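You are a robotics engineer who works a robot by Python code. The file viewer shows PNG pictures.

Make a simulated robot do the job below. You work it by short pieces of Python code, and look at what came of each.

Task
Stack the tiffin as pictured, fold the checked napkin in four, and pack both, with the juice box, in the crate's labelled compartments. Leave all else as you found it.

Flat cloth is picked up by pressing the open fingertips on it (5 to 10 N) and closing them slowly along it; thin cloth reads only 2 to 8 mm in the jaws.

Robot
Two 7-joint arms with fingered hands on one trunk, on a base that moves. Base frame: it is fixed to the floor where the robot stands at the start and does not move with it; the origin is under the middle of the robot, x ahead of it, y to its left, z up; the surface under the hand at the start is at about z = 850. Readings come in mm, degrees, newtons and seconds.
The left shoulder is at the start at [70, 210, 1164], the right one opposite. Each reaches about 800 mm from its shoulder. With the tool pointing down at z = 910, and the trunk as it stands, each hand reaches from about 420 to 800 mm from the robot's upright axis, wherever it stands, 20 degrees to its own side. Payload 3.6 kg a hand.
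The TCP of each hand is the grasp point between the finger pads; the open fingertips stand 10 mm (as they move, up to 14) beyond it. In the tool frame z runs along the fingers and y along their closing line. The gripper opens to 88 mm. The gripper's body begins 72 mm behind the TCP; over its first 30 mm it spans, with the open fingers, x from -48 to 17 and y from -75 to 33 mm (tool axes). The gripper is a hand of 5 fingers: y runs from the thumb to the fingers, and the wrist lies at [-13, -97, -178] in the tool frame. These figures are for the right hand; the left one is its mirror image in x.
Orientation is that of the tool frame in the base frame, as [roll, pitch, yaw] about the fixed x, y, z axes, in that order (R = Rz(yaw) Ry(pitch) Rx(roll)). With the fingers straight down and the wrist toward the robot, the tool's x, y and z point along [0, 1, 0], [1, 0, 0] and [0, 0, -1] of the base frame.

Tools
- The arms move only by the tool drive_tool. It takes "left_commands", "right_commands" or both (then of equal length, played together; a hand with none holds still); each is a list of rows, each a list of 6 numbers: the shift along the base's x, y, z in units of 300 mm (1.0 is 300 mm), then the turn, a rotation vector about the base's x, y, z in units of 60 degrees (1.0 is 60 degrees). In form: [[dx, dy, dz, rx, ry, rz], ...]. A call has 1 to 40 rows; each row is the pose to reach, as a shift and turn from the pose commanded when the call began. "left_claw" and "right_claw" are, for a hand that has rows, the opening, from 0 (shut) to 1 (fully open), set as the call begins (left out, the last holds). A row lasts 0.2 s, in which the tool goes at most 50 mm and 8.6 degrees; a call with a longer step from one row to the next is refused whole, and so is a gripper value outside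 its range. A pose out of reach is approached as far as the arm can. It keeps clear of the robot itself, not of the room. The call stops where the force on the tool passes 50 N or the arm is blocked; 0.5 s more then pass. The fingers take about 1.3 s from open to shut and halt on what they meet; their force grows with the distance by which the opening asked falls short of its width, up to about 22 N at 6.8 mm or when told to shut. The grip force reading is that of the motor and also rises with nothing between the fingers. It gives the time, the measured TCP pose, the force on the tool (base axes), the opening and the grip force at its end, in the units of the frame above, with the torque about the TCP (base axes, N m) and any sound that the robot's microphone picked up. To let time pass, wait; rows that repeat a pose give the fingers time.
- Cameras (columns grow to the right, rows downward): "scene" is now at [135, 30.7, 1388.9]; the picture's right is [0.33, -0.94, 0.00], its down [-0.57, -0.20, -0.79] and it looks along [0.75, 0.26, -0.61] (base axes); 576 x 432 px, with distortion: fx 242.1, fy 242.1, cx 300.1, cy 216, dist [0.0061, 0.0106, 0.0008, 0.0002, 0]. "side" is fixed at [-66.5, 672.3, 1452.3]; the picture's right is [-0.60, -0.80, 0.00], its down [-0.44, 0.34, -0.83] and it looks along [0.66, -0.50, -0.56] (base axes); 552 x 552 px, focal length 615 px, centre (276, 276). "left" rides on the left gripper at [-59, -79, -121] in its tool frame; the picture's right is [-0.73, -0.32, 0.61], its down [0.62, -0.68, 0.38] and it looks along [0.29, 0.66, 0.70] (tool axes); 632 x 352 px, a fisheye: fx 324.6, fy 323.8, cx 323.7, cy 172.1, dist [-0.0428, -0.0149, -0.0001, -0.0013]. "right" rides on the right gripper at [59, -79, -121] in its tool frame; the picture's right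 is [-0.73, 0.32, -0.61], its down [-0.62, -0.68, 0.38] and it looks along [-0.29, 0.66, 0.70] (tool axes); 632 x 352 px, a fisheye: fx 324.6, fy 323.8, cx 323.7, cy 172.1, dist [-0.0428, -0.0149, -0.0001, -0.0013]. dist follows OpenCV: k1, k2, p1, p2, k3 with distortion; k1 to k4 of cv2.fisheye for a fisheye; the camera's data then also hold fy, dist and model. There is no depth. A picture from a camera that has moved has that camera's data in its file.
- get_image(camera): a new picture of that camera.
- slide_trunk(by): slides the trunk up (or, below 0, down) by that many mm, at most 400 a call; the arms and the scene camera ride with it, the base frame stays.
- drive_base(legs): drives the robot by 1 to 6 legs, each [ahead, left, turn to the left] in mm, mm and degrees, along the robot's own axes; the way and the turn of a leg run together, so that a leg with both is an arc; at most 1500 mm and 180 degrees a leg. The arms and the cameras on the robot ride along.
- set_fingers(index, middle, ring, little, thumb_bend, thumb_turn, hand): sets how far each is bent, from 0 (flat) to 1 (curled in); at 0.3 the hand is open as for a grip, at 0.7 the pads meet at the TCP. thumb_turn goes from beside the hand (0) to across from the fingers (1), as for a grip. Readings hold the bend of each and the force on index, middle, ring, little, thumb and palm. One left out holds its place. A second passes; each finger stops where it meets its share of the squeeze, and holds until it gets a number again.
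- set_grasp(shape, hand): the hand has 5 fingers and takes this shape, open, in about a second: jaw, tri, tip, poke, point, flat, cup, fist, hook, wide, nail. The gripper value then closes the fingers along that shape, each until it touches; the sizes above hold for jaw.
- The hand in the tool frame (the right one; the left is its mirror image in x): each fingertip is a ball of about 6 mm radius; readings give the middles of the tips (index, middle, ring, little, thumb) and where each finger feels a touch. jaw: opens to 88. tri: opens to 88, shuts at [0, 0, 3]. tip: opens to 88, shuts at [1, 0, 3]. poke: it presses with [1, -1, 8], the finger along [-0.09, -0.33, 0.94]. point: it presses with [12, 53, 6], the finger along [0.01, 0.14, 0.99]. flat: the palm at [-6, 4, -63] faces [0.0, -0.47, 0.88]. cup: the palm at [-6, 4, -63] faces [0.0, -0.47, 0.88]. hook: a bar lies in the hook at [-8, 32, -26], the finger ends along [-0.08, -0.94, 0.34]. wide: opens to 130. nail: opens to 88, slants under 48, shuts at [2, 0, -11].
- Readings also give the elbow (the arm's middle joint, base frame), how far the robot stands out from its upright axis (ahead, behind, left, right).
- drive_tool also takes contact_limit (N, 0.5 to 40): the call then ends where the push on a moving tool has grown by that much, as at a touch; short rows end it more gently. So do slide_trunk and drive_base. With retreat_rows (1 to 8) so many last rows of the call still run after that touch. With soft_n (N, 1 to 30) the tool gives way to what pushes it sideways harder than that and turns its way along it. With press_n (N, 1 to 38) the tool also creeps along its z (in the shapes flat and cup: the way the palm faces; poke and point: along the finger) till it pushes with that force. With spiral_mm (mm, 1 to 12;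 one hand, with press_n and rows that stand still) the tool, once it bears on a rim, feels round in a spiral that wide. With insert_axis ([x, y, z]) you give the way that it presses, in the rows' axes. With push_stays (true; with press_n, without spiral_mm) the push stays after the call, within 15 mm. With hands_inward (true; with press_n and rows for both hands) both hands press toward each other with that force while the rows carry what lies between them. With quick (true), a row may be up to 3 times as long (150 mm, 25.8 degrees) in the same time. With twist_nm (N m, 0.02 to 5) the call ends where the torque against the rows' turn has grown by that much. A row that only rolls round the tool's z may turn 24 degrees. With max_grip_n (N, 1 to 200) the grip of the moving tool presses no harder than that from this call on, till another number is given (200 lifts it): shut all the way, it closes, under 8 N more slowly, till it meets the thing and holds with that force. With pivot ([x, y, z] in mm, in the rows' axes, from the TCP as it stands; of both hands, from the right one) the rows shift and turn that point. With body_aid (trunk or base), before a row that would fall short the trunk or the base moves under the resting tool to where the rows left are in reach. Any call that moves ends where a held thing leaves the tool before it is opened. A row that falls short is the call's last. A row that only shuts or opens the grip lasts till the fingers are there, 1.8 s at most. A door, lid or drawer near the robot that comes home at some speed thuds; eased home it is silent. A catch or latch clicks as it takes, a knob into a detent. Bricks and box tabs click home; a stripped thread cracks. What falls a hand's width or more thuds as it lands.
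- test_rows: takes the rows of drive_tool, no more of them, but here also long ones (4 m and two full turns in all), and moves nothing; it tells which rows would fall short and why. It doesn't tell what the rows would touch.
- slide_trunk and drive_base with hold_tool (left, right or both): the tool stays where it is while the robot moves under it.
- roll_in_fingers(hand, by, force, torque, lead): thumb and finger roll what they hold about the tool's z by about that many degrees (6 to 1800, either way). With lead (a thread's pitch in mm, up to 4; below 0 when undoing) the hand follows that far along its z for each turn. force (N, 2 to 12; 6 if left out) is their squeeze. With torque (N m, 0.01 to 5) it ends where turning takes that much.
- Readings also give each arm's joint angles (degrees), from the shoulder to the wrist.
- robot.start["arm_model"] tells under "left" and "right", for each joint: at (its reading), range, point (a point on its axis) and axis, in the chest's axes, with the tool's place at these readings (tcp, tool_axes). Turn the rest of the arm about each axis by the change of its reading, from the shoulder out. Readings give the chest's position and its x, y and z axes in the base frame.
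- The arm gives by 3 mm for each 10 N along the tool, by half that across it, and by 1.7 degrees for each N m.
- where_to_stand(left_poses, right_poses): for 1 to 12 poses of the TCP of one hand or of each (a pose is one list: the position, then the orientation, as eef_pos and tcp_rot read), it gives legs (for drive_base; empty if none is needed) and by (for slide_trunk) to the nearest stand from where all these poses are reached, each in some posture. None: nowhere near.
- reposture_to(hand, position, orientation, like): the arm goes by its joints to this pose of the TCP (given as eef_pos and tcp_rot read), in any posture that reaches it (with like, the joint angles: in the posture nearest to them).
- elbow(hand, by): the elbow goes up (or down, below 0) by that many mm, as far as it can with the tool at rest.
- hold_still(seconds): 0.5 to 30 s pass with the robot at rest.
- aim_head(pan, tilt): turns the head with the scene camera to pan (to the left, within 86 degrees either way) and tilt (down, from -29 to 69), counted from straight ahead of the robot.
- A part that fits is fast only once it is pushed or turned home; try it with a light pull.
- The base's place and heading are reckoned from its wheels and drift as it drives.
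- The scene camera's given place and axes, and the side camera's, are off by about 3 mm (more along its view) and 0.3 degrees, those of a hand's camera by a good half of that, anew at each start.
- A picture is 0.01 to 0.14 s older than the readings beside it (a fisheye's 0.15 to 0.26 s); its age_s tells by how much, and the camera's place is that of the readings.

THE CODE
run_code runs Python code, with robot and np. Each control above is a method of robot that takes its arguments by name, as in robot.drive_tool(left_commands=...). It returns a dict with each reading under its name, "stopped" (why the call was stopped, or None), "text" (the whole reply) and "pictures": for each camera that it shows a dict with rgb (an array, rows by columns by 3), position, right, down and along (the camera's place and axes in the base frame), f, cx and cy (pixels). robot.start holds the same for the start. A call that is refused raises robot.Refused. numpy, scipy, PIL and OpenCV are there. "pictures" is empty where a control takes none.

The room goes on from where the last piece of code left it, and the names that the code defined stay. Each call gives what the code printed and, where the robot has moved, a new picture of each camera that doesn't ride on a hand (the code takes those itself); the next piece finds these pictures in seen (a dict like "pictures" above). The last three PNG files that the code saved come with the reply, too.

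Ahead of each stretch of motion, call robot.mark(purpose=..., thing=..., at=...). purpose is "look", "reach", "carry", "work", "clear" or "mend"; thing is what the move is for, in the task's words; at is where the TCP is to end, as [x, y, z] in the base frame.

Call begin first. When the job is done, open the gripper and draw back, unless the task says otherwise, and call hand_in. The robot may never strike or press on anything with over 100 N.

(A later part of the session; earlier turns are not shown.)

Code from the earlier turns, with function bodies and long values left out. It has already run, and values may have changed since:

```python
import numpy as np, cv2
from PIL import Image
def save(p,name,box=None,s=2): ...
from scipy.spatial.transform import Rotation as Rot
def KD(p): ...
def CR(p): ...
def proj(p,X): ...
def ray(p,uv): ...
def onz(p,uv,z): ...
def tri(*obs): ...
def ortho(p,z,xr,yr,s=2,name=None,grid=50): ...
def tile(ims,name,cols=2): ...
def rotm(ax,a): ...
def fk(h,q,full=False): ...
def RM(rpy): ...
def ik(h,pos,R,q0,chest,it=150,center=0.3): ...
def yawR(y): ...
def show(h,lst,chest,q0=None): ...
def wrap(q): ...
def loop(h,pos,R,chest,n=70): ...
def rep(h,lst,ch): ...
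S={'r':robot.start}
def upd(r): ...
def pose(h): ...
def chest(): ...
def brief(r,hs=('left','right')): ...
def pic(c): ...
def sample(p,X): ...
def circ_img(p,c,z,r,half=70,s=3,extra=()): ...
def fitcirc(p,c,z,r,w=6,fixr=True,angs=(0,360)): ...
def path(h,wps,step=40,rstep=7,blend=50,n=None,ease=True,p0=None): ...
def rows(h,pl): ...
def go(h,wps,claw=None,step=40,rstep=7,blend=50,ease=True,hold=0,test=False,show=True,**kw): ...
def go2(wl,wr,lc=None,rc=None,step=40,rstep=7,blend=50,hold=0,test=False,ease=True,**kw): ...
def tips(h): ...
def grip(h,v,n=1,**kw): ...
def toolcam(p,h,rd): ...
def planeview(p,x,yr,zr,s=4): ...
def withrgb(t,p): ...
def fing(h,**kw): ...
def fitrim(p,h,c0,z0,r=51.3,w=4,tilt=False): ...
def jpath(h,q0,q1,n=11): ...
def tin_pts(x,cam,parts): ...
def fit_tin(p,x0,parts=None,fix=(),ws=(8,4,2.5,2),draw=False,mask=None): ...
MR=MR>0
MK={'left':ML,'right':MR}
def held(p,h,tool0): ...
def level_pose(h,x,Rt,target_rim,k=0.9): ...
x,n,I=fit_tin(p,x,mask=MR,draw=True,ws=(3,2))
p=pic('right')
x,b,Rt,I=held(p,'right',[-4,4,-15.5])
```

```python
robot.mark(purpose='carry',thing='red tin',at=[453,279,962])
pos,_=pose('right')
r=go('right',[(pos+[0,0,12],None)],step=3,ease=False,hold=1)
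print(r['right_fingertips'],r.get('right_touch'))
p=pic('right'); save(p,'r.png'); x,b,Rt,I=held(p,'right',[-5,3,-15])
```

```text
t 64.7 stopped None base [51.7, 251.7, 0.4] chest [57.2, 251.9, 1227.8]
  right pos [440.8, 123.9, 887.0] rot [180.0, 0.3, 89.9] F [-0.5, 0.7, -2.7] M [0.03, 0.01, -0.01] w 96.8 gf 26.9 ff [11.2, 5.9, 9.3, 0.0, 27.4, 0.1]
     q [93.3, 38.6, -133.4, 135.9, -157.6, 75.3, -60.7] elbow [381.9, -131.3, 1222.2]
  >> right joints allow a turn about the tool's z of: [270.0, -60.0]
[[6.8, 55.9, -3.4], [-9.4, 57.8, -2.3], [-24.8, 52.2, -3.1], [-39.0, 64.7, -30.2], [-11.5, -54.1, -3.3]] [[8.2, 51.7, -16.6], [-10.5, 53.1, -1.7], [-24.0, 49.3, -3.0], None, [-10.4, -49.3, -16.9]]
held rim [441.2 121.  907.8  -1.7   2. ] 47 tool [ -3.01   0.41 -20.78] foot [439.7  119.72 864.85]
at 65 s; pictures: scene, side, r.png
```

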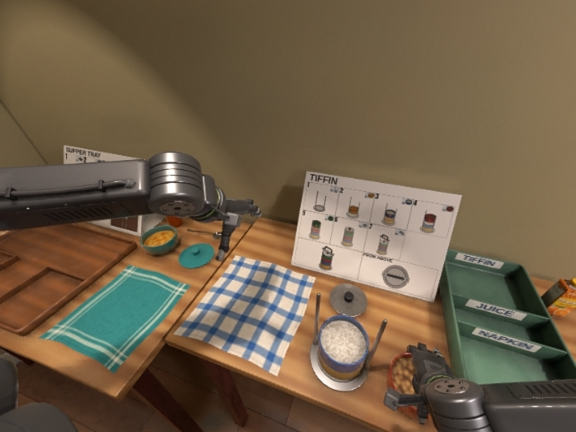

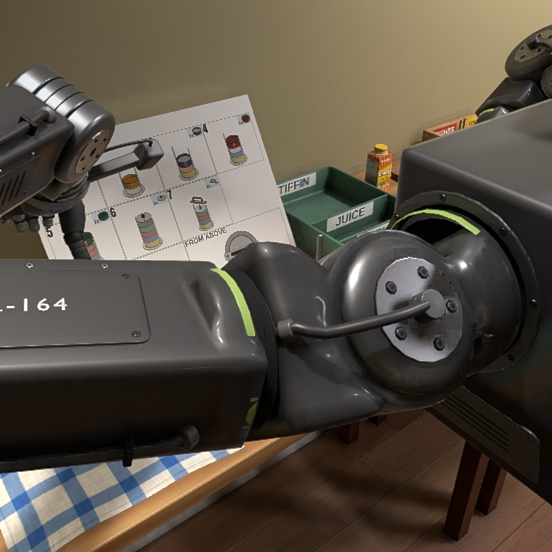

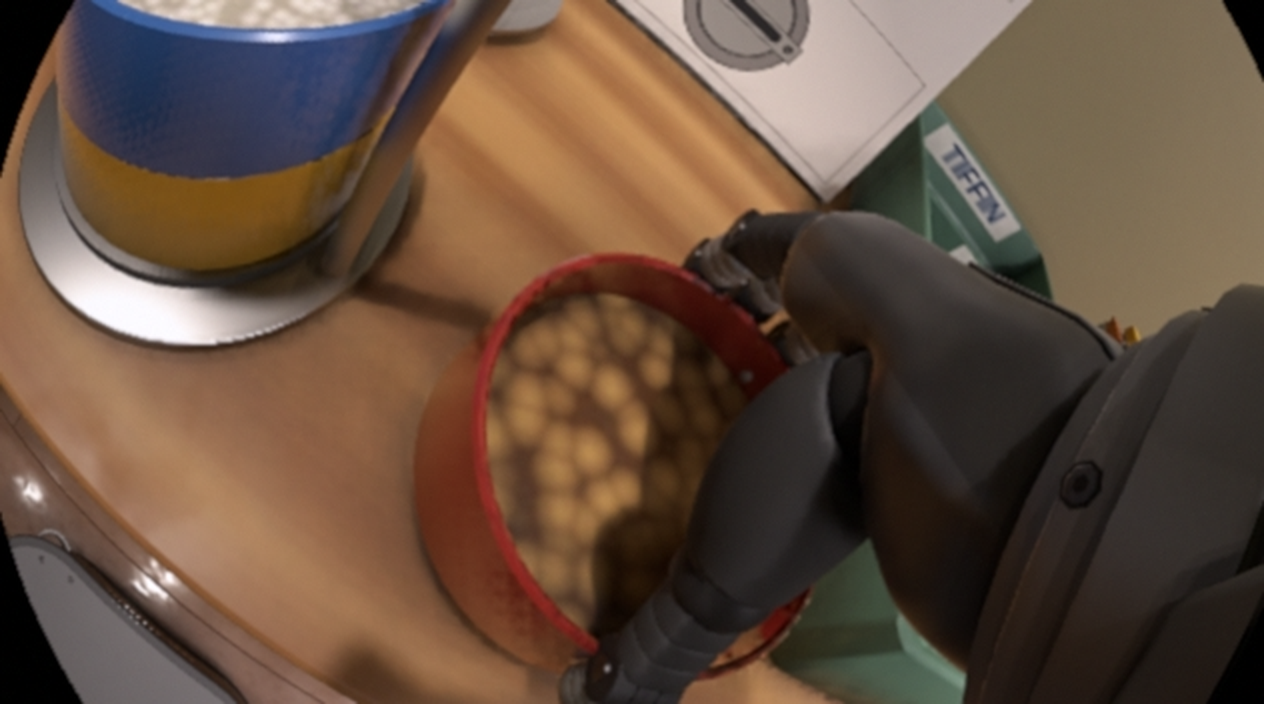

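```python
def held(p,h,tool0,quiet=False):
    pos,R=pose(h); best=None
    for dt,ws in [((0,0,0),(3,2,1.5)),((0,0,0),(6,3,2,1.5)),((1.5,0,0),(4,2,1.5)),((-1.5,0,0),(4,2,1.5)),((0,1.5,0),(4,2,1.5)),((0,-1.5,0),(4,2,1.5)),((0,0,1.5),(4,2,1.5))]:
        c=pos+R@(np.array(tool0)+dt); o=fit_tin(p,[*c,0,0],mask=MK[h],draw=True,ws=ws)
        if best is None or o[1]>best[1]: best=o
    x,n,I=best
    Rt=Rot.from_rotvec(np.radians([x[3],x[4],0])).as_matrix(); b=x[:3]+Rt@[0,0,-43]
    print('held rim',x,n,'tool',R.T@(x[:3]-pos),'foot',b); return x,b,Rt,I
x,b,Rt,I=held(p,'right',[-5.5,2.3,-16])
r=go('right',[([446,128,1104],0),([455,279.5,1104],-3)],step=30,blend=45)
print(r['right_fingertips'],r.get('right_touch'))
p=pic('right'); save(p,'r.png'); x,b,Rt,I=held(p,'right',[-5.5,2.3,-16])
print('frame',fitcirc(p,(457,275),855,68.7,5,True)); Image.fromarray(I).save('a.png')
```

```text
held rim [443.7 120.2 903.6  -0.6  -0.1] 60 tool [ -3.78   2.91 -16.58] foot [443.78 119.75 860.6 ]
t 66.9 stopped None base [51.7, 251.7, 0.4] chest [58.5, 250.6, 1226.3]
  right pos [446.0, 126.6, 989.3] rot [180.0, 0.3, 89.9] F [-0.7, 0.8, -1.5] M [-0.01, 0.02, -0.02] w 96.6 gf 27.2 ff [11.2, 6.0, 9.4, 0.0, 27.3, 0.0]
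     q [110.6, 42.7, -126.5, 144.2, -137.0, 75.7, -67.8] elbow [357.2, -148.5, 1294.8]
  >> right hand out of reach, approached as far as the arm can: row 5 (row 5: joint 4 at its end (1 is at the shoulder); short by 11.0 mm and 0.0 degrees) | right joints allow a turn about the tool's z of: [270.0, -60.0]
[[7.5, 55.7, -4.2], [-9.4, 57.8, -2.3], [-24.8, 52.2, -3.1], [-39.0, 64.7, -30.2], [-11.5, -54.1, -3.3]] [[7.4, 52.3, -16.8], [-9.9, 52.8, -1.8], [-24.5, 48.6, -3.1], None, [-10.5, -49.0, -16.5]]
held rim [ 449.7  123.5 1004.6   -0.7   -0.4] 60 tool [ -3.17   3.71 -15.28] foot [450.   122.97 961.6 ]
frame (array([460.6, 273.7]), 68.7, 58)
at 67 s; pictures: scene, side, r.png, a.png
```

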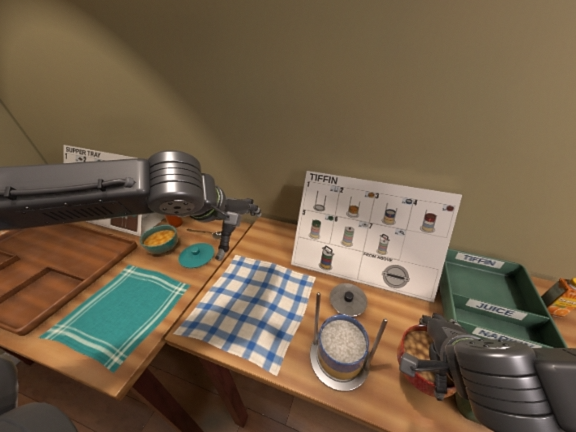

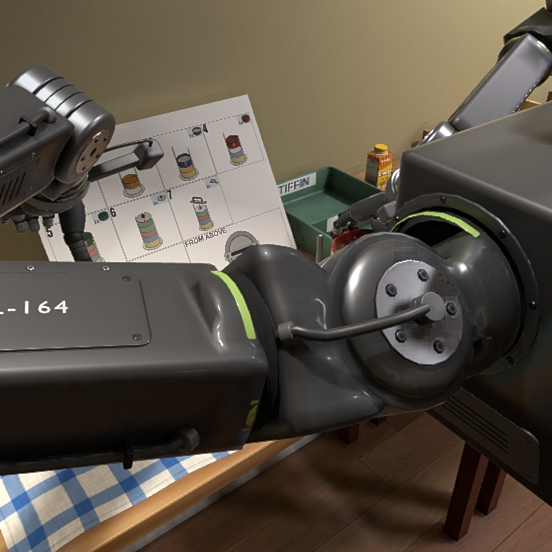

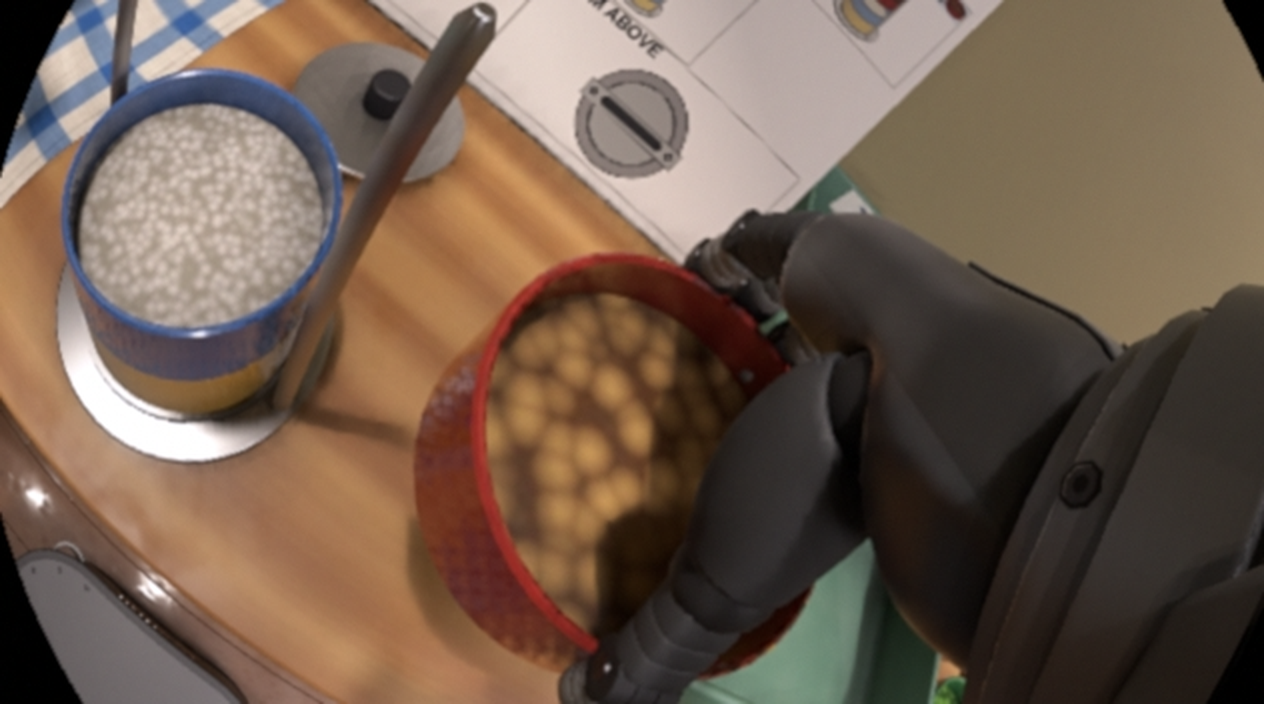

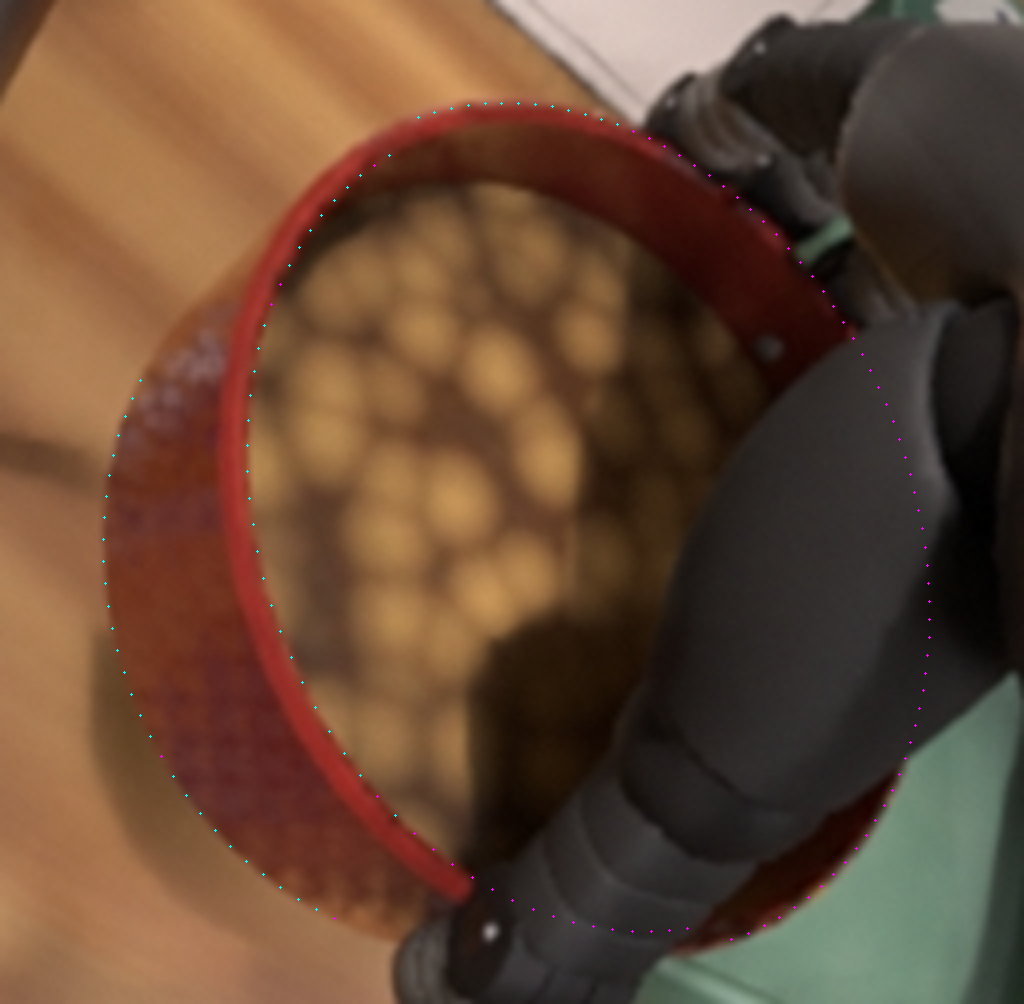

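```python
def gt(h,wps,**kw):
    pk={k:kw[k] for k in ('step','rstep','blend','ease') if k in kw}
    t=robot.test_rows(**{h+'_commands':rows(h,path(h,wps,**pk))})['text']
    if not t.startswith('every row'): raise RuntimeError(t)
    return go(h,wps,**kw)
r=gt('right',[([488,140,1104],0),([455,278.5,1104],-3)],step=30,blend=40)
print(r['right_fingertips'],r.get('right_touch'))
p=pic('right'); x,b,Rt,I=held(p,'right',[-4,3.2,-15.5])
fc=fitcirc(p,(457,275),855,68.7,5,True); print('frame',fc)
pos,R=pose('right'); d=fc[0]-b[:2]-[1.5,1.5]; print(d)
if np.linalg.norm(d)<6:
    r=gt('right',[([pos[0]+d[0],pos[1]+d[1],1070],None),([pos[0]+d[0],pos[1]+d[1],988],None)],step=22)
    p=pic('right'); x,b,Rt,I=held(p,'right',[-4,3.2,-15.5])
    print('frame',fitcirc(p,(457,274),855,68.7,5,True))
    tile([circ_img(p,(458,274),937.5,51.3,half=85,s=4,extra=(48.8,)),I],'a.png')
save(p,'r.png')
```

```text
t 69.6 stopped None base [51.7, 251.7, 0.4] chest [58.3, 251.9, 1227.0]
  right pos [455.8, 279.7, 1103.9] rot [179.9, -0.3, 87.2] F [-0.7, 0.3, -2.8] M [0.0, 0.03, 0.04] w 96.5 gf 26.4 ff [11.0, 6.1, 9.3, 0.0, 26.7, 0.1]
     q [134.4, 9.4, -115.5, 125.3, -97.7, 67.6, -61.4] elbow [355.9, 17.7, 1434.4]
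  >> right joints allow a turn about the tool's z of: [60.0, -80.0]
[[7.5, 55.7, -4.2], [-9.4, 57.8, -2.3], [-24.8, 52.2, -3.1], [-39.0, 64.7, -30.2], [-11.5, -54.1, -3.3]] [[7.4, 52.2, -17.6], [-10.2, 52.9, -1.6], [-23.9, 50.0, -2.8], None, [-9.1, -50.0, -16.8]]
held rim [ 458.   273.8 1118.7   -0.1   -0.2] 64 tool [ -5.71   2.51 -14.83] foot [ 458.15  273.72 1075.7 ]
frame (array([459.6, 273.1]), 68.7, 70)
[-0.05 -2.12]
t 71.6 stopped None base [51.7, 251.7, 0.4] chest [57.9, 252.5, 1227.2]
  right pos [454.1, 278.1, 988.6] rot [180.0, -0.2, 87.2] F [0.2, 0.5, -3.3] M [0.02, 0.0, 0.01] w 96.6 gf 26.4 ff [11.0, 6.1, 9.3, 0.0, 26.7, 0.0]
     q [120.9, 0.6, -127.0, 125.3, -117.3, 66.0, -44.5] elbow [398.3, 61.6, 1368.4]
  >> right joints allow a turn about the tool's z of: [90.0, -110.0]
held rim [ 455.   273.6 1006.7   -0.7   -1.2] 59 tool [ -4.39   1.12 -18.12] foot [455.9  273.07 963.71]
frame (array([458.7, 273.1]), 68.7, 67)
at 72 s; pictures: scene, side, r.png
```

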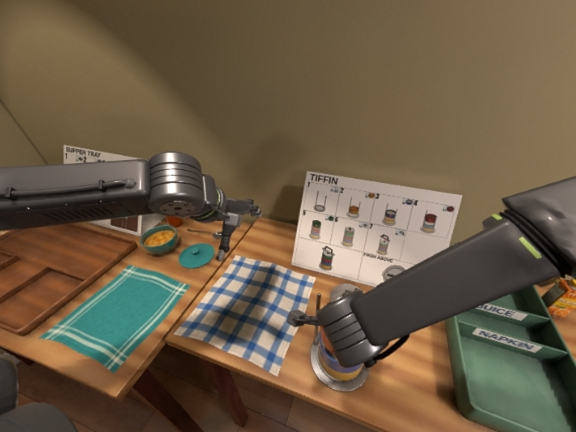

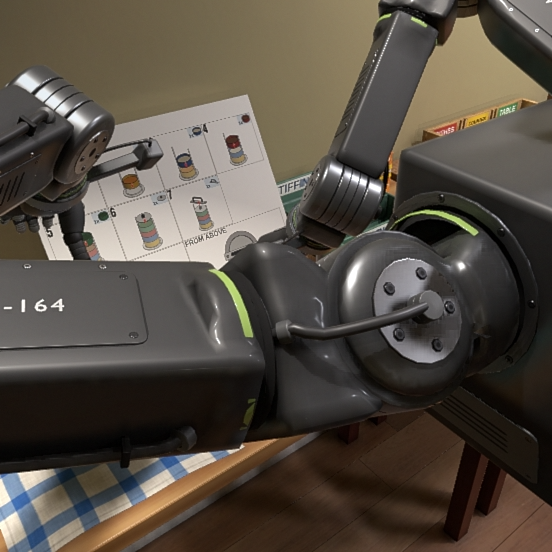

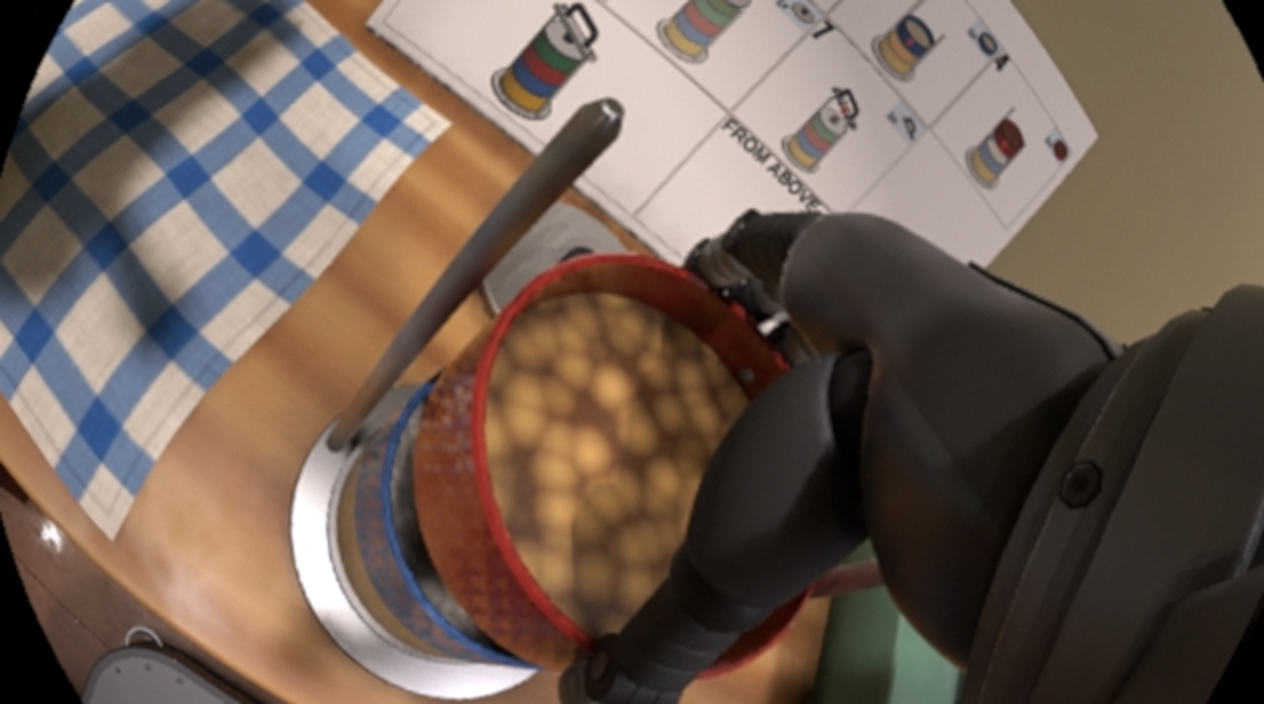

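View /workdir/runs/start0/a.png

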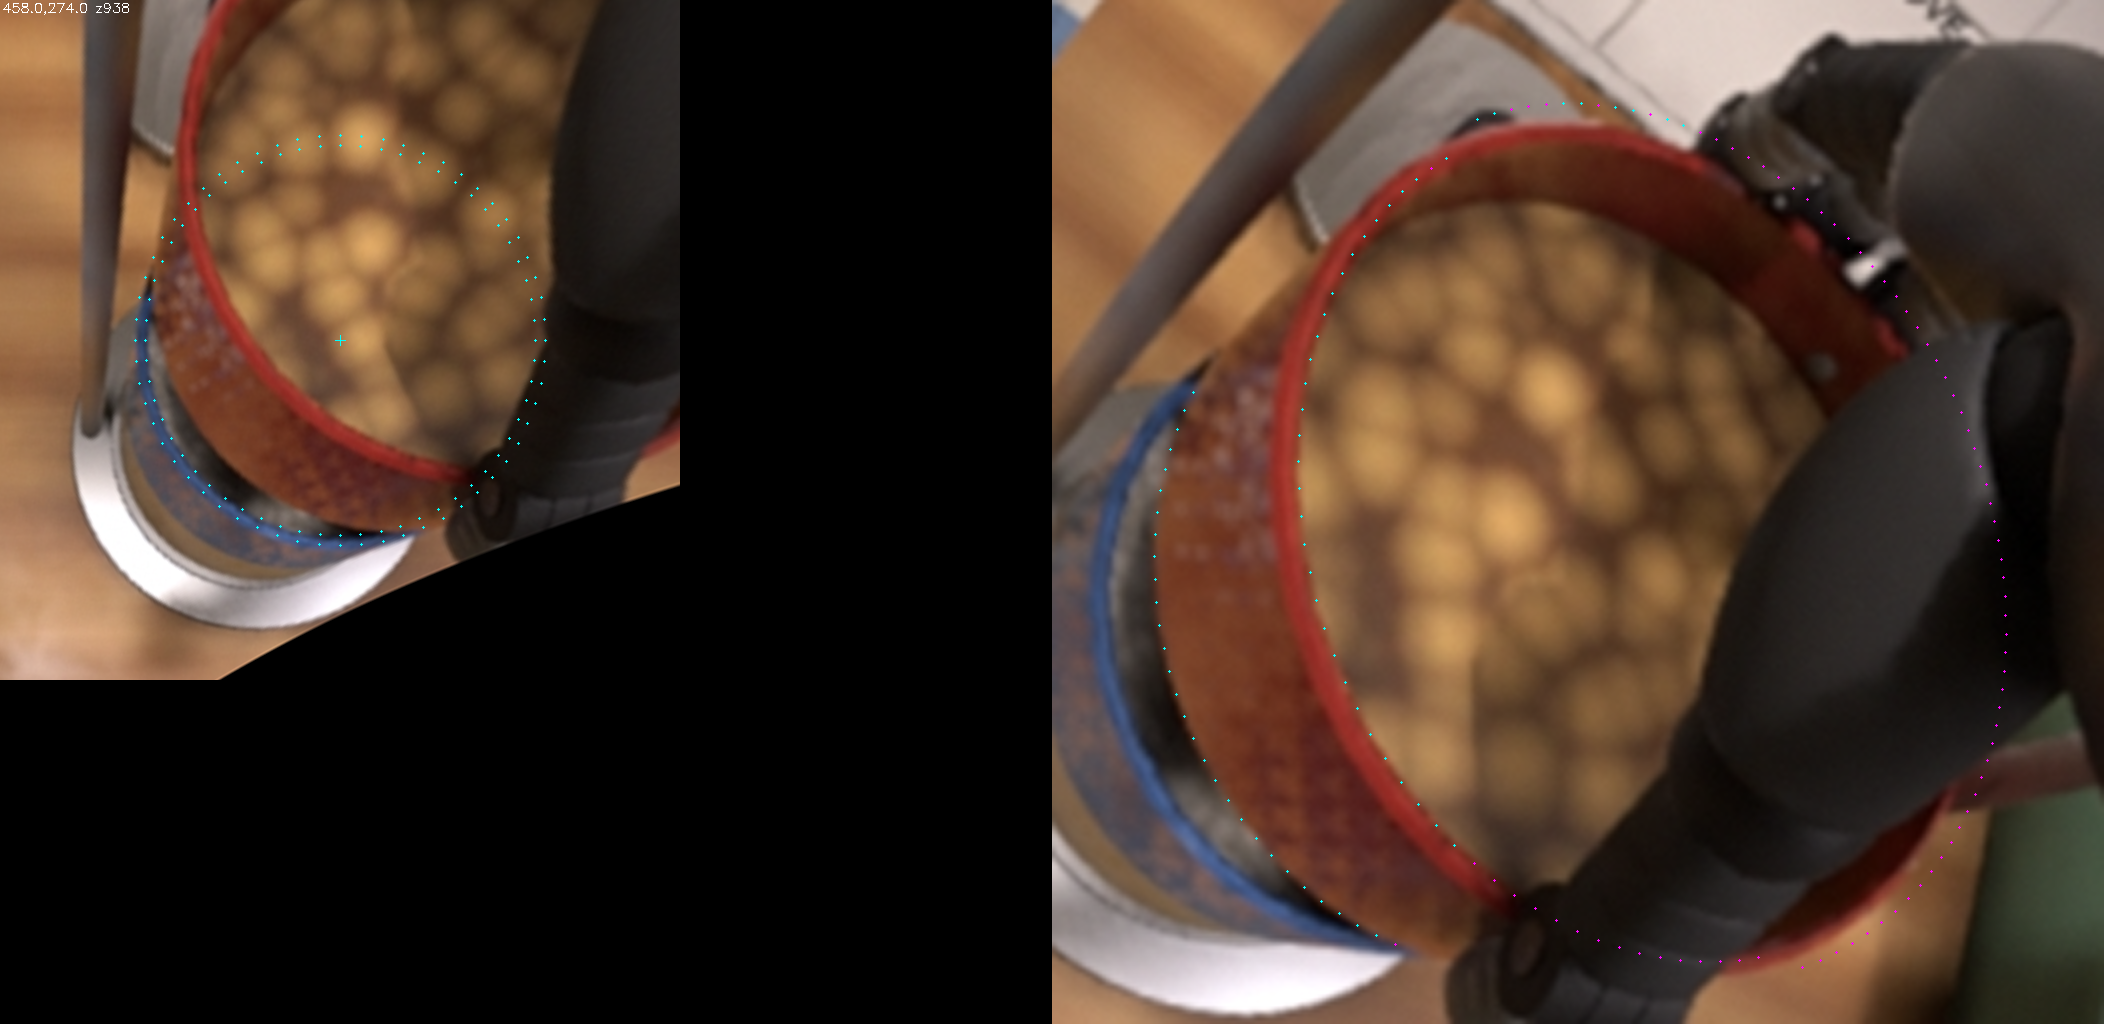

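```python
pos,R=pose('right')
r=go('right',[([pos[0]+1.1,pos[1]+0.3,975],None),([pos[0]+1.1,pos[1]+0.3,955],None)],step=4,blend=3,ease=False,contact_limit=6)
print(r['right_fingertips'],r.get('right_touch'))
p=pic('right'); save(p,'r.png'); x,b,Rt,I=held(p,'right',[-4.5,3,-15.5])
print('frame',fitcirc(p,(457,274),855,68.7,5,True))
```

```text
t 74.2 stopped stopped in row 9 (right hand): the force on the tool changed by as much as was asked; the commanded pose now lies on the row's line, as far along as the tool got base [51.7, 251.7, 0.4] chest [57.6, 252.5, 1227.6]
  right pos [456.2, 278.7, 959.3] rot [180.0, -0.2, 87.2] F [0.6, -1.0, -0.5] M [0.05, -0.01, 0.01] w 96.6 gf 26.6 ff [11.0, 6.1, 9.3, 0.0, 26.9, 0.0]
     q [114.1, 0.9, -127.8, 123.5, -122.7, 69.1, -43.8] elbow [412.4, 62.3, 1337.0]
  >> right joints allow a turn about the tool's z of: [100.0, -100.0] | stopped in row 9 (right hand): the force on the tool changed by as much as was asked; the commanded pose now lies on the row's line, as far along as the tool got
[[7.5, 55.7, -4.2], [-9.4, 57.8, -2.3], [-24.8, 52.2, -3.1], [-39.0, 64.7, -30.2], [-11.5, -54.1, -3.3]] [[7.8, 52.6, -17.8], [-9.5, 52.3, -1.8], [-23.8, 50.1, -3.3], None, [-10.5, -49.3, -16.9]]
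held rim [458.6 273.  974.3  -0.1  -0.7] 57 tool [ -5.52   2.68 -15.02] foot [459.13 272.92 931.3 ]
frame (array([459. , 273.2]), 68.7, 57)
at 74 s; pictures: scene, side, r.png
```

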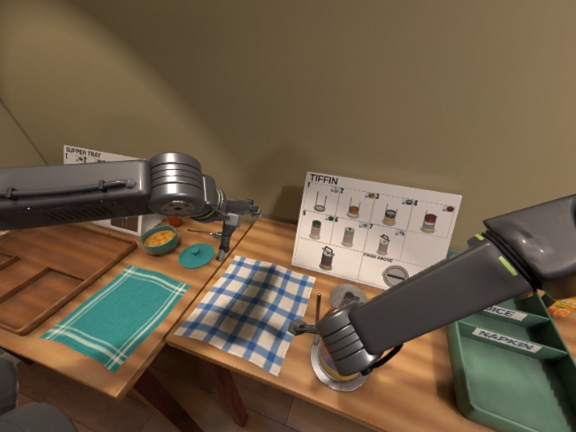

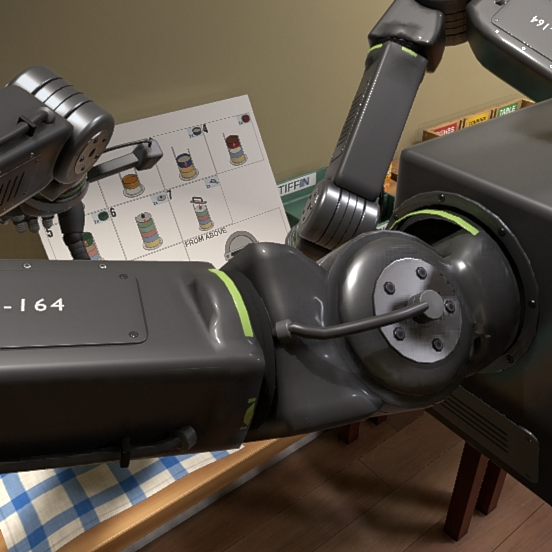

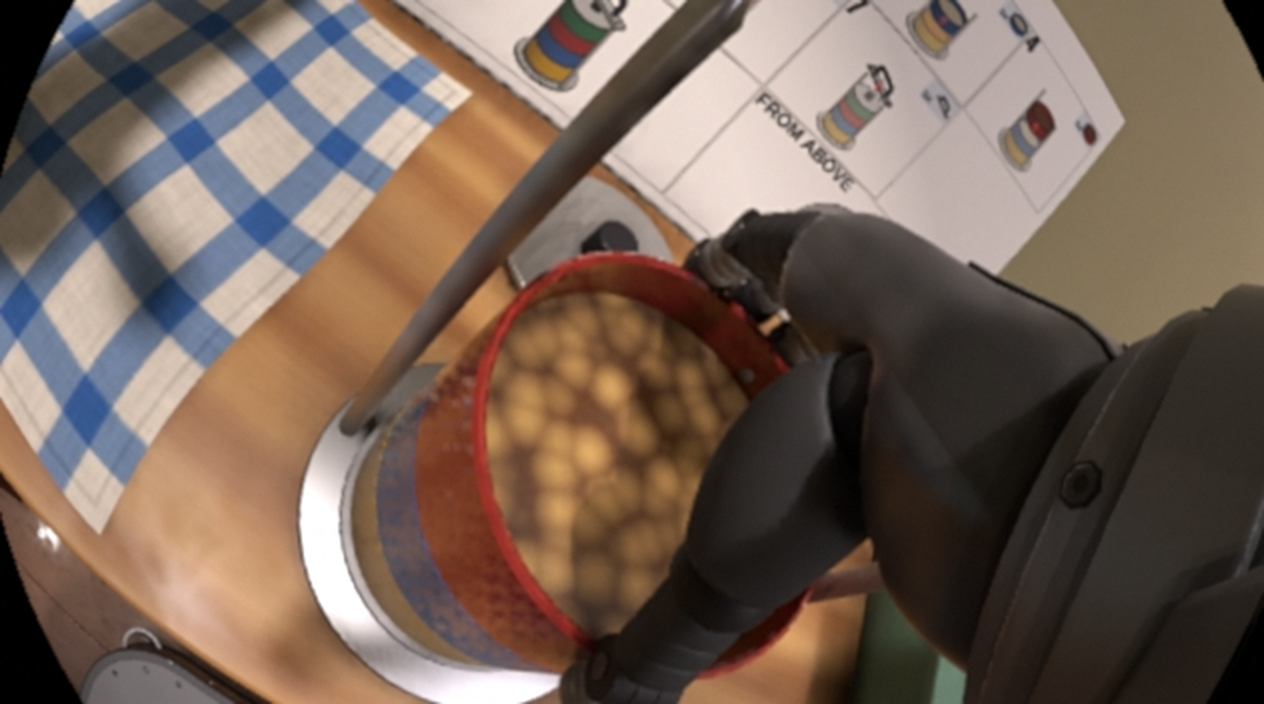

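```python
W=[([455,277,1095],-3),([505,120,1095],-5),([472,-235,1020],-10),([468,-245,935],-10)]
print(robot.test_rows(right_commands=rows('right',path('right',W,blend=35)))['text'])
robot.mark(purpose='clear',thing='red tin',at=[455,277,1010])
r=grip('right',1.0,n=3)
r=gt('right',[([455.5,277.5,1020],-3)],step=30)
p=pic('right'); print('red',fit_tin(p,[458.5,273.5,975,0,0],mask=MR,ws=(4,2,1.5)))
robot.mark(purpose='reach',thing='green tin',at=[468,-245,876])
r=gt('right',W,blend=35)
p=pic('right'); save(p,'r.png'); PGR=p
x,n,I=fit_tin(p,[472,-251,893,0,0],mask=MR,draw=True,fix=(2,3,4),ws=(12,6,3,2)); print(x,n)
x,n,I=fit_tin(p,x,mask=MR,draw=True,ws=(3,2)); print(x,n); Image.fromarray(I).save('a.png')
```

```text
every row is in reach
right fingertips at the last pose, as now bent (base frame): [[524.0, -248.0, 938.0], [522.0, -265.0, 936.0], [515.0, -280.0, 937.0], [525.0, -296.0, 965.0], [413.0, -249.0, 938.0]]
t 75.3 stopped None base [51.7, 251.8, 0.4] chest [57.7, 252.5, 1227.7]
  right pos [456.4, 278.6, 959.4] rot [180.0, -0.2, 87.2] F [0.5, 0.1, 0.7] M [-0.02, 0.0, 0.0] w 125.0 gf 0.0 ff [0.0, 0.0, 0.0, 0.1, 0.0, 0.1]
     q [114.2, 0.8, -127.8, 123.4, -122.7, 69.1, -43.9] elbow [412.0, 63.1, 1332.9]
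  >> right joints allow a turn about the tool's z of: [100.0, -100.0]
  tips [[6.3, 67.3, -9.9], [-8.6, 69.7, -10.4], [-23.8, 66.5, -10.6], [-39.4, 66.0, -32.6], [-6.4, -66.5, -9.9]] bend [0.16, 0.17, 0.17, 0.0, 0.0, 1.0]
{}
t 76.7 stopped None base [51.7, 251.7, 0.4] chest [57.5, 252.4, 1227.7]
  right pos [454.4, 277.8, 1019.1] rot [180.0, -0.2, 87.2] F [0.6, 0.5, 0.1] M [-0.02, 0.04, 0.0] w 130.2 gf 0.1 ff [0.0, 0.0, 0.0, 0.0, 0.1, 0.1]
     q [122.0, 5.2, -121.5, 126.3, -113.3, 69.6, -50.3] elbow [397.6, 42.0, 1376.4]
  >> right joints allow a turn about the tool's z of: [80.0, -80.0]
red (array([458.5, 273.1, 975.9,  -0.1,  -0.5]), 83)
t 82.0 stopped None base [51.7, 251.7, 0.4] chest [57.4, 250.2, 1230.1]
  right pos [471.8, -246.3, 933.8] rot [180.0, 0.1, 79.7] F [-1.3, -0.3, 0.1] M [0.02, -0.02, 0.02] w 130.2 gf 0.1 ff [0.0, 0.0, 0.1, 0.0, 0.1, 0.1]
     q [107.1, 102.2, -125.7, 109.7, -119.7, 39.9, -147.8] elbow [93.9, -262.9, 1202.1]
  >> right joints allow a turn about the tool's z of: [70.0, -10.0]
[ 476.8 -251.   893.     0.     0. ] 47
[ 476.8 -251.2  891.3   -0.9   -0.3] 47
at 82 s; pictures: scene, side, r.png, a.png
```

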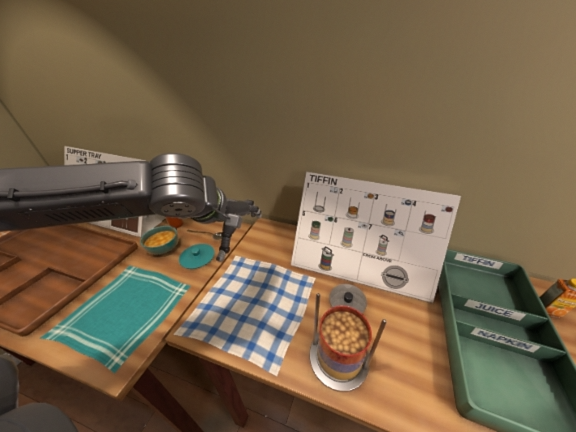

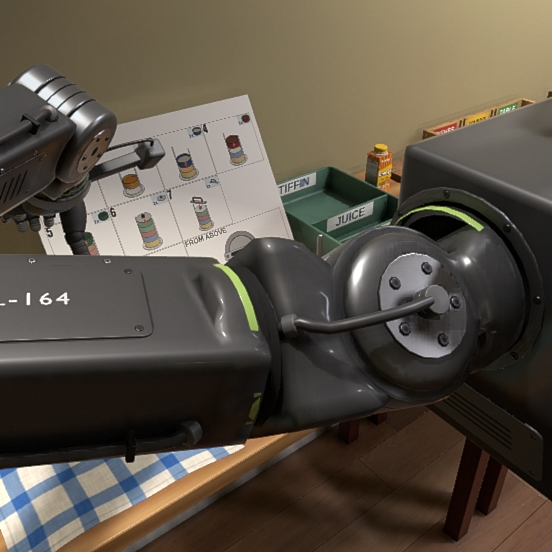

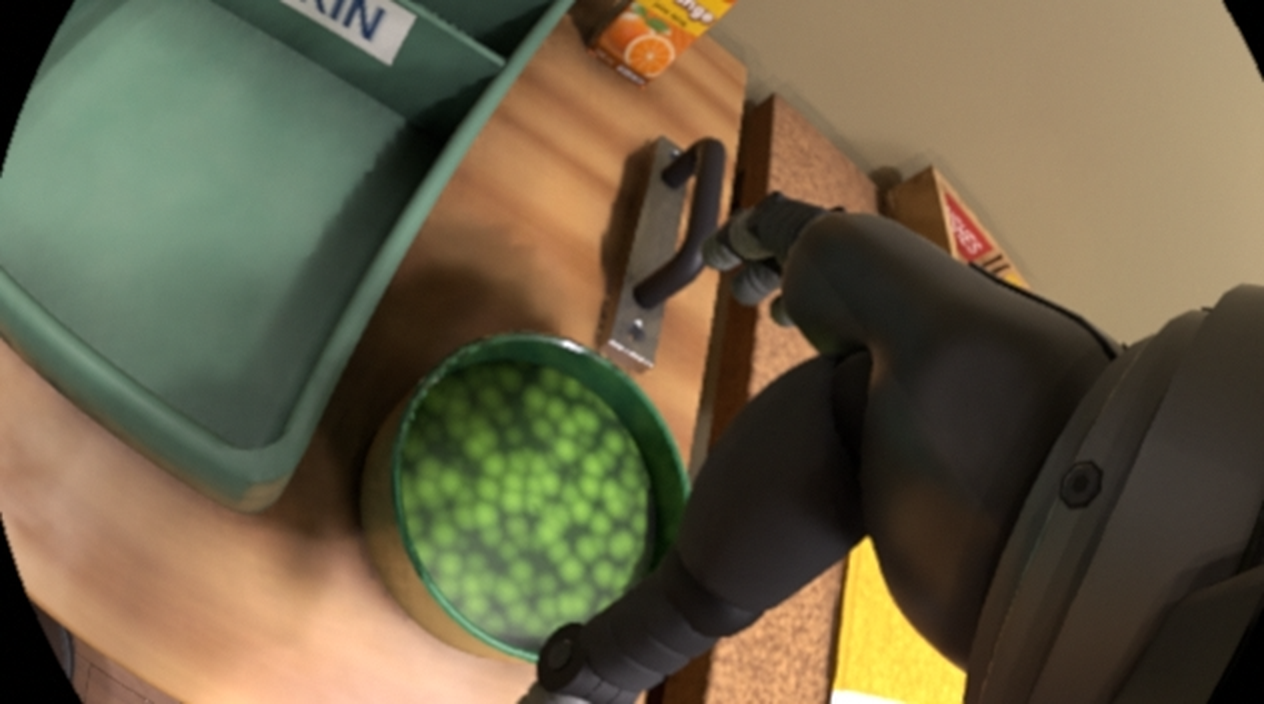

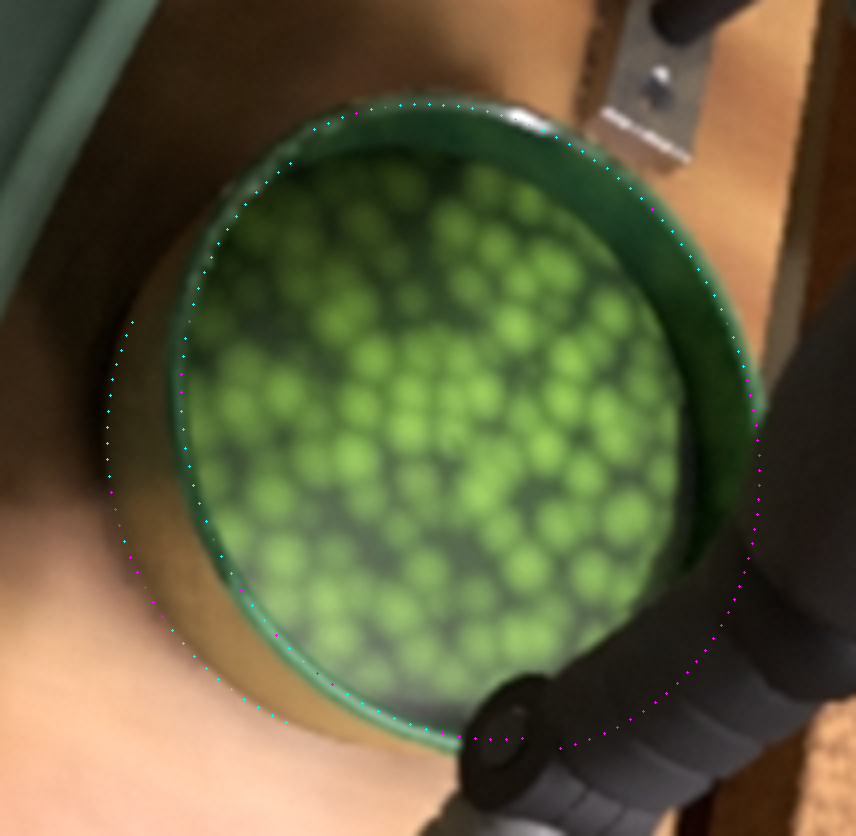

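```python
gt('right',[([473.5,-246.3,875.5],None)],step=20)
p=pic('right'); x,b,Rt,I=held(p,'right',[-4.5,4,-17])
if max(S['r']['right_finger forces'])<3:
    r=fing('right',index=0.5,middle=0.5,ring=0.5,thumb_bend=0.55)
    t=np.array(r['right_fingertips'][4]); c=np.array(r['right_touch'][4]); print('thumb contact from tip',np.linalg.norm(t-c))
    if np.linalg.norm(t-c)>13:
        robot.mark(purpose='carry',thing='green tin',at=[455,278,998])
        pos,_=pose('right')
        r=go('right',[(pos+[0,0,14],None)],step=4,ease=False)
        print(r['right_fingertips'],r.get('right_touch'))
p=pic('right'); save(p,'r.png'); x,b,Rt,I=held(p,'right',[-4.5,3,-16])
```

```text
t 83.3 stopped None base [51.7, 251.7, 0.4] chest [57.3, 251.3, 1228.4]
  right pos [469.9, -247.1, 876.7] rot [180.0, 0.0, 79.7] F [1.2, 0.1, -0.5] M [-0.02, 0.03, -0.01] w 130.2 gf 0.1 ff [0.0, 0.0, 0.0, 0.0, 0.0, 0.0]
     q [96.3, 95.6, -128.5, 104.6, -130.0, 27.5, -134.3] elbow [121.7, -266.8, 1209.5]
  >> right joints allow a turn about the tool's z of: [120.0, 0.0]
held rim [ 475.4 -251.8  891.4   -0.6   -0.2] 62 tool [ -3.64   6.25 -14.7 ] foot [ 475.55 -252.25  848.4 ]
t 84.6 stopped None base [51.7, 251.8, 0.4] chest [55.9, 251.7, 1226.8]
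  right pos [470.3, -246.5, 879.0] rot [179.5, 0.1, 79.9] F [0.9, 1.1, 3.1] M [-0.11, -0.17, 0.05] w 96.5 gf 26.7 ff [10.9, 7.6, 7.4, 0.1, 26.7, 0.0]
     q [96.4, 95.7, -128.4, 104.7, -130.3, 27.4, -134.1] elbow [122.3, -267.4, 1207.4]
  tips [[8.5, 58.7, -4.6], [-10.2, 60.0, -3.5], [-25.7, 55.5, -4.7], [-38.0, 64.7, -32.0], [-13.3, -51.3, -2.0]] bend [0.25, 0.23, 0.25, 0.0, 0.0, 1.0] touch [[6.9, 56.2, -14.6], [-10.2, 56.8, -4.3], [-24.2, 53.3, -5.1], None, [-11.0, -45.1, -16.4]]
thumb contact from tip 15.845819637999163
t 85.9 stopped None base [51.7, 251.7, 0.4] chest [56.5, 249.8, 1228.1]
  right pos [471.3, -248.3, 889.4] rot [180.0, -0.1, 79.5] F [-0.2, 0.5, -1.9] M [0.01, 0.03, 0.0] w 95.0 gf 28.1 ff [11.0, 7.7, 7.7, 0.1, 28.9, 0.0]
     q [96.6, 97.1, -125.8, 106.0, -126.8, 30.0, -138.0] elbow [115.7, -265.4, 1205.9]
  >> right joints allow a turn about the tool's z of: [100.0, 0.0]
[[6.8, 58.9, -6.6], [-10.2, 60.0, -3.5], [-26.1, 56.1, -4.1], [-38.0, 64.7, -32.0], [-8.5, -49.4, -1.0]] [[6.5, 56.0, -14.4], [-10.6, 55.3, -3.9], [-24.8, 51.9, -5.0], None, [-8.7, -45.8, -15.3]]
held rim [ 475.9 -253.5  905.3    1.3    1.4] 53 tool [ -4.25   5.47 -15.91] foot [ 474.85 -252.52  862.32]
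at 86 s; pictures: scene, side, r.png
```

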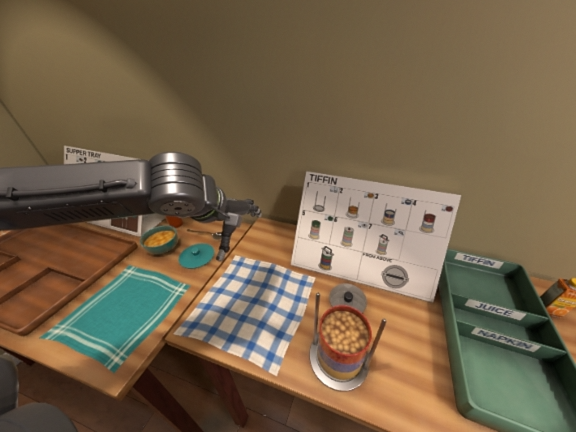

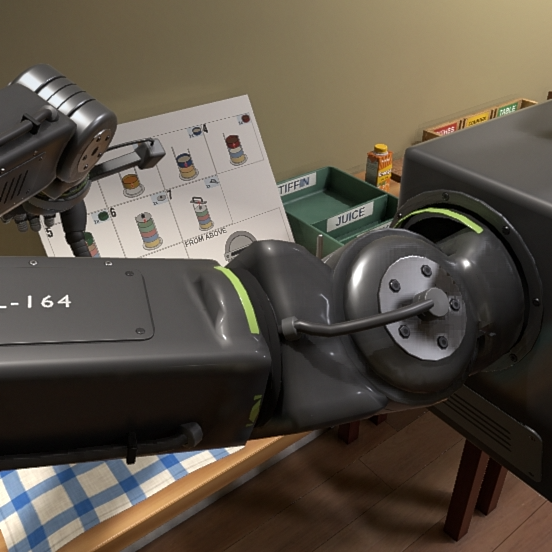

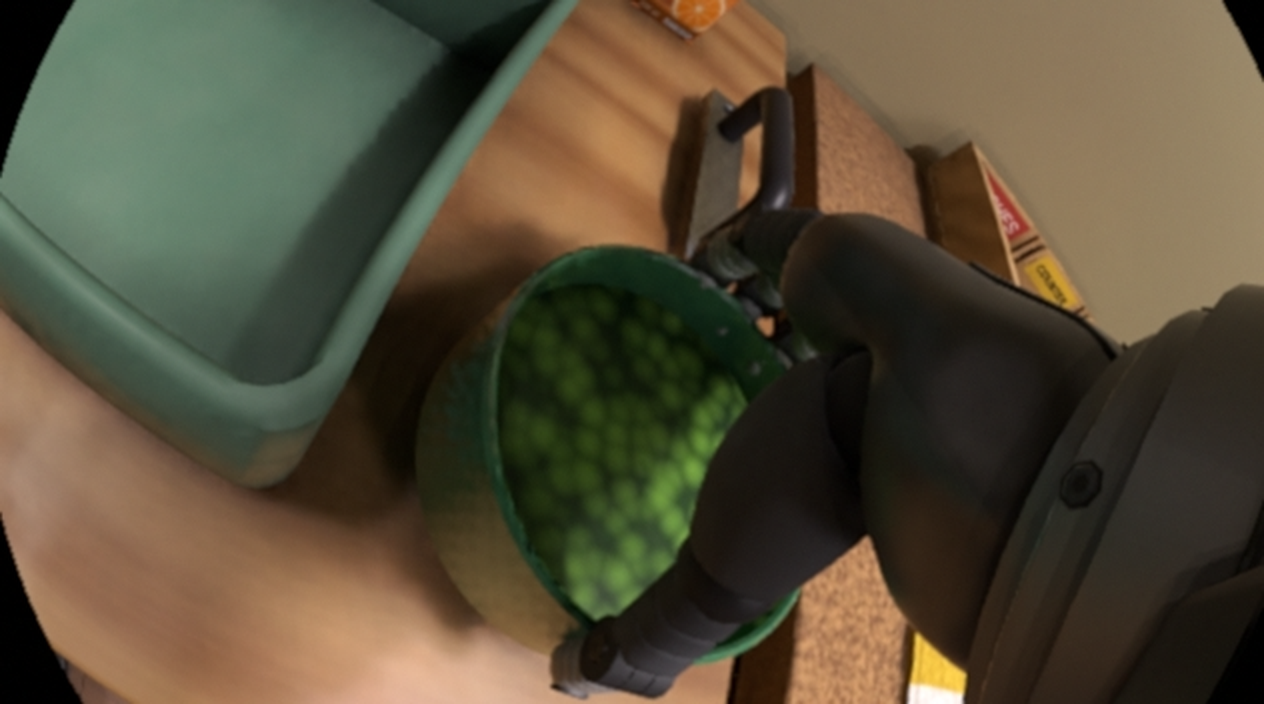

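```python
r=gt('right',[([478,-243,990],None),([505,110,1102],-4),([453,278,1102],-3)],step=32,blend=50)
print(r['right_fingertips'],r.get('right_touch'))
p=pic('right'); x,b,Rt,I=held(p,'right',[-4.3,5,-15.5])
fc=fitcirc(p,(458,274),855,68.7,5,True); print('frame',fc)
pos,R=pose('right'); d=fc[0]-b[:2]; print(d)
if np.linalg.norm(d)<6:
    r=gt('right',[([pos[0]+d[0],pos[1]+d[1],1080],None),([pos[0]+d[0],pos[1]+d[1],1022],None)],step=20)
    p=pic('right'); x,b,Rt,I=held(p,'right',[-4.3,5,-15.5])
    print('frame',fitcirc(p,(457,274),855,68.7,5,True))
tile([circ_img(p,(458.5,273.5),975.5,51.3,half=85,s=4,extra=(48.8,)),I[::1,::1]],'g.png')
```

```text
t 91.6 stopped None base [51.7, 251.8, 0.4] chest [57.2, 251.9, 1227.3]
  right pos [452.5, 280.2, 1103.1] rot [-179.8, 0.2, 87.1] F [-0.7, -0.6, -2.2] M [0.0, 0.0, -0.03] w 94.8 gf 26.7 ff [10.4, 7.8, 7.7, 0.0, 27.5, 0.1]
     q [134.8, 8.7, -115.4, 125.2, -96.6, 67.7, -61.5] elbow [353.1, 22.3, 1434.2]
  >> right joints allow a turn about the tool's z of: [60.0, -80.0]
[[6.8, 58.9, -6.6], [-10.2, 60.0, -3.5], [-25.9, 54.7, -4.4], [-38.0, 64.7, -32.0], [-8.5, -49.4, -1.0]] [[6.7, 56.4, -14.4], [-10.2, 56.7, -3.8], [-24.5, 51.8, -5.8], None, [-8.3, -45.3, -14.3]]
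held rim [ 458.3  276.3 1117.7    1.3    0.9] 61 tool [ -3.65   5.94 -14.61] foot [ 457.62  277.28 1074.72]
frame (array([459.4, 272.4]), 68.7, 63)
[ 1.78 -4.88]
t 93.4 stopped None base [51.7, 251.7, 0.4] chest [57.9, 252.6, 1229.0]
  right pos [454.4, 274.6, 1022.8] rot [-179.9, 0.3, 87.1] F [-0.8, -0.8, -1.0] M [0.02, -0.01, 0.01] w 94.7 gf 26.6 ff [10.4, 7.8, 7.7, 0.0, 27.2, 0.0]
     q [125.7, 3.4, -123.8, 126.3, -111.2, 65.7, -49.6] elbow [382.9, 49.6, 1395.0]
  >> right joints allow a turn about the tool's z of: [80.0, -80.0]
held rim [ 460.3  270.4 1035.8    0.4   -2.8] 60 tool [ -3.96   6.08 -12.99] foot [462.4  270.7  992.85]
frame (array([459.4, 272.7]), 68.7, 70)
at 93 s; pictures: scene, side
```

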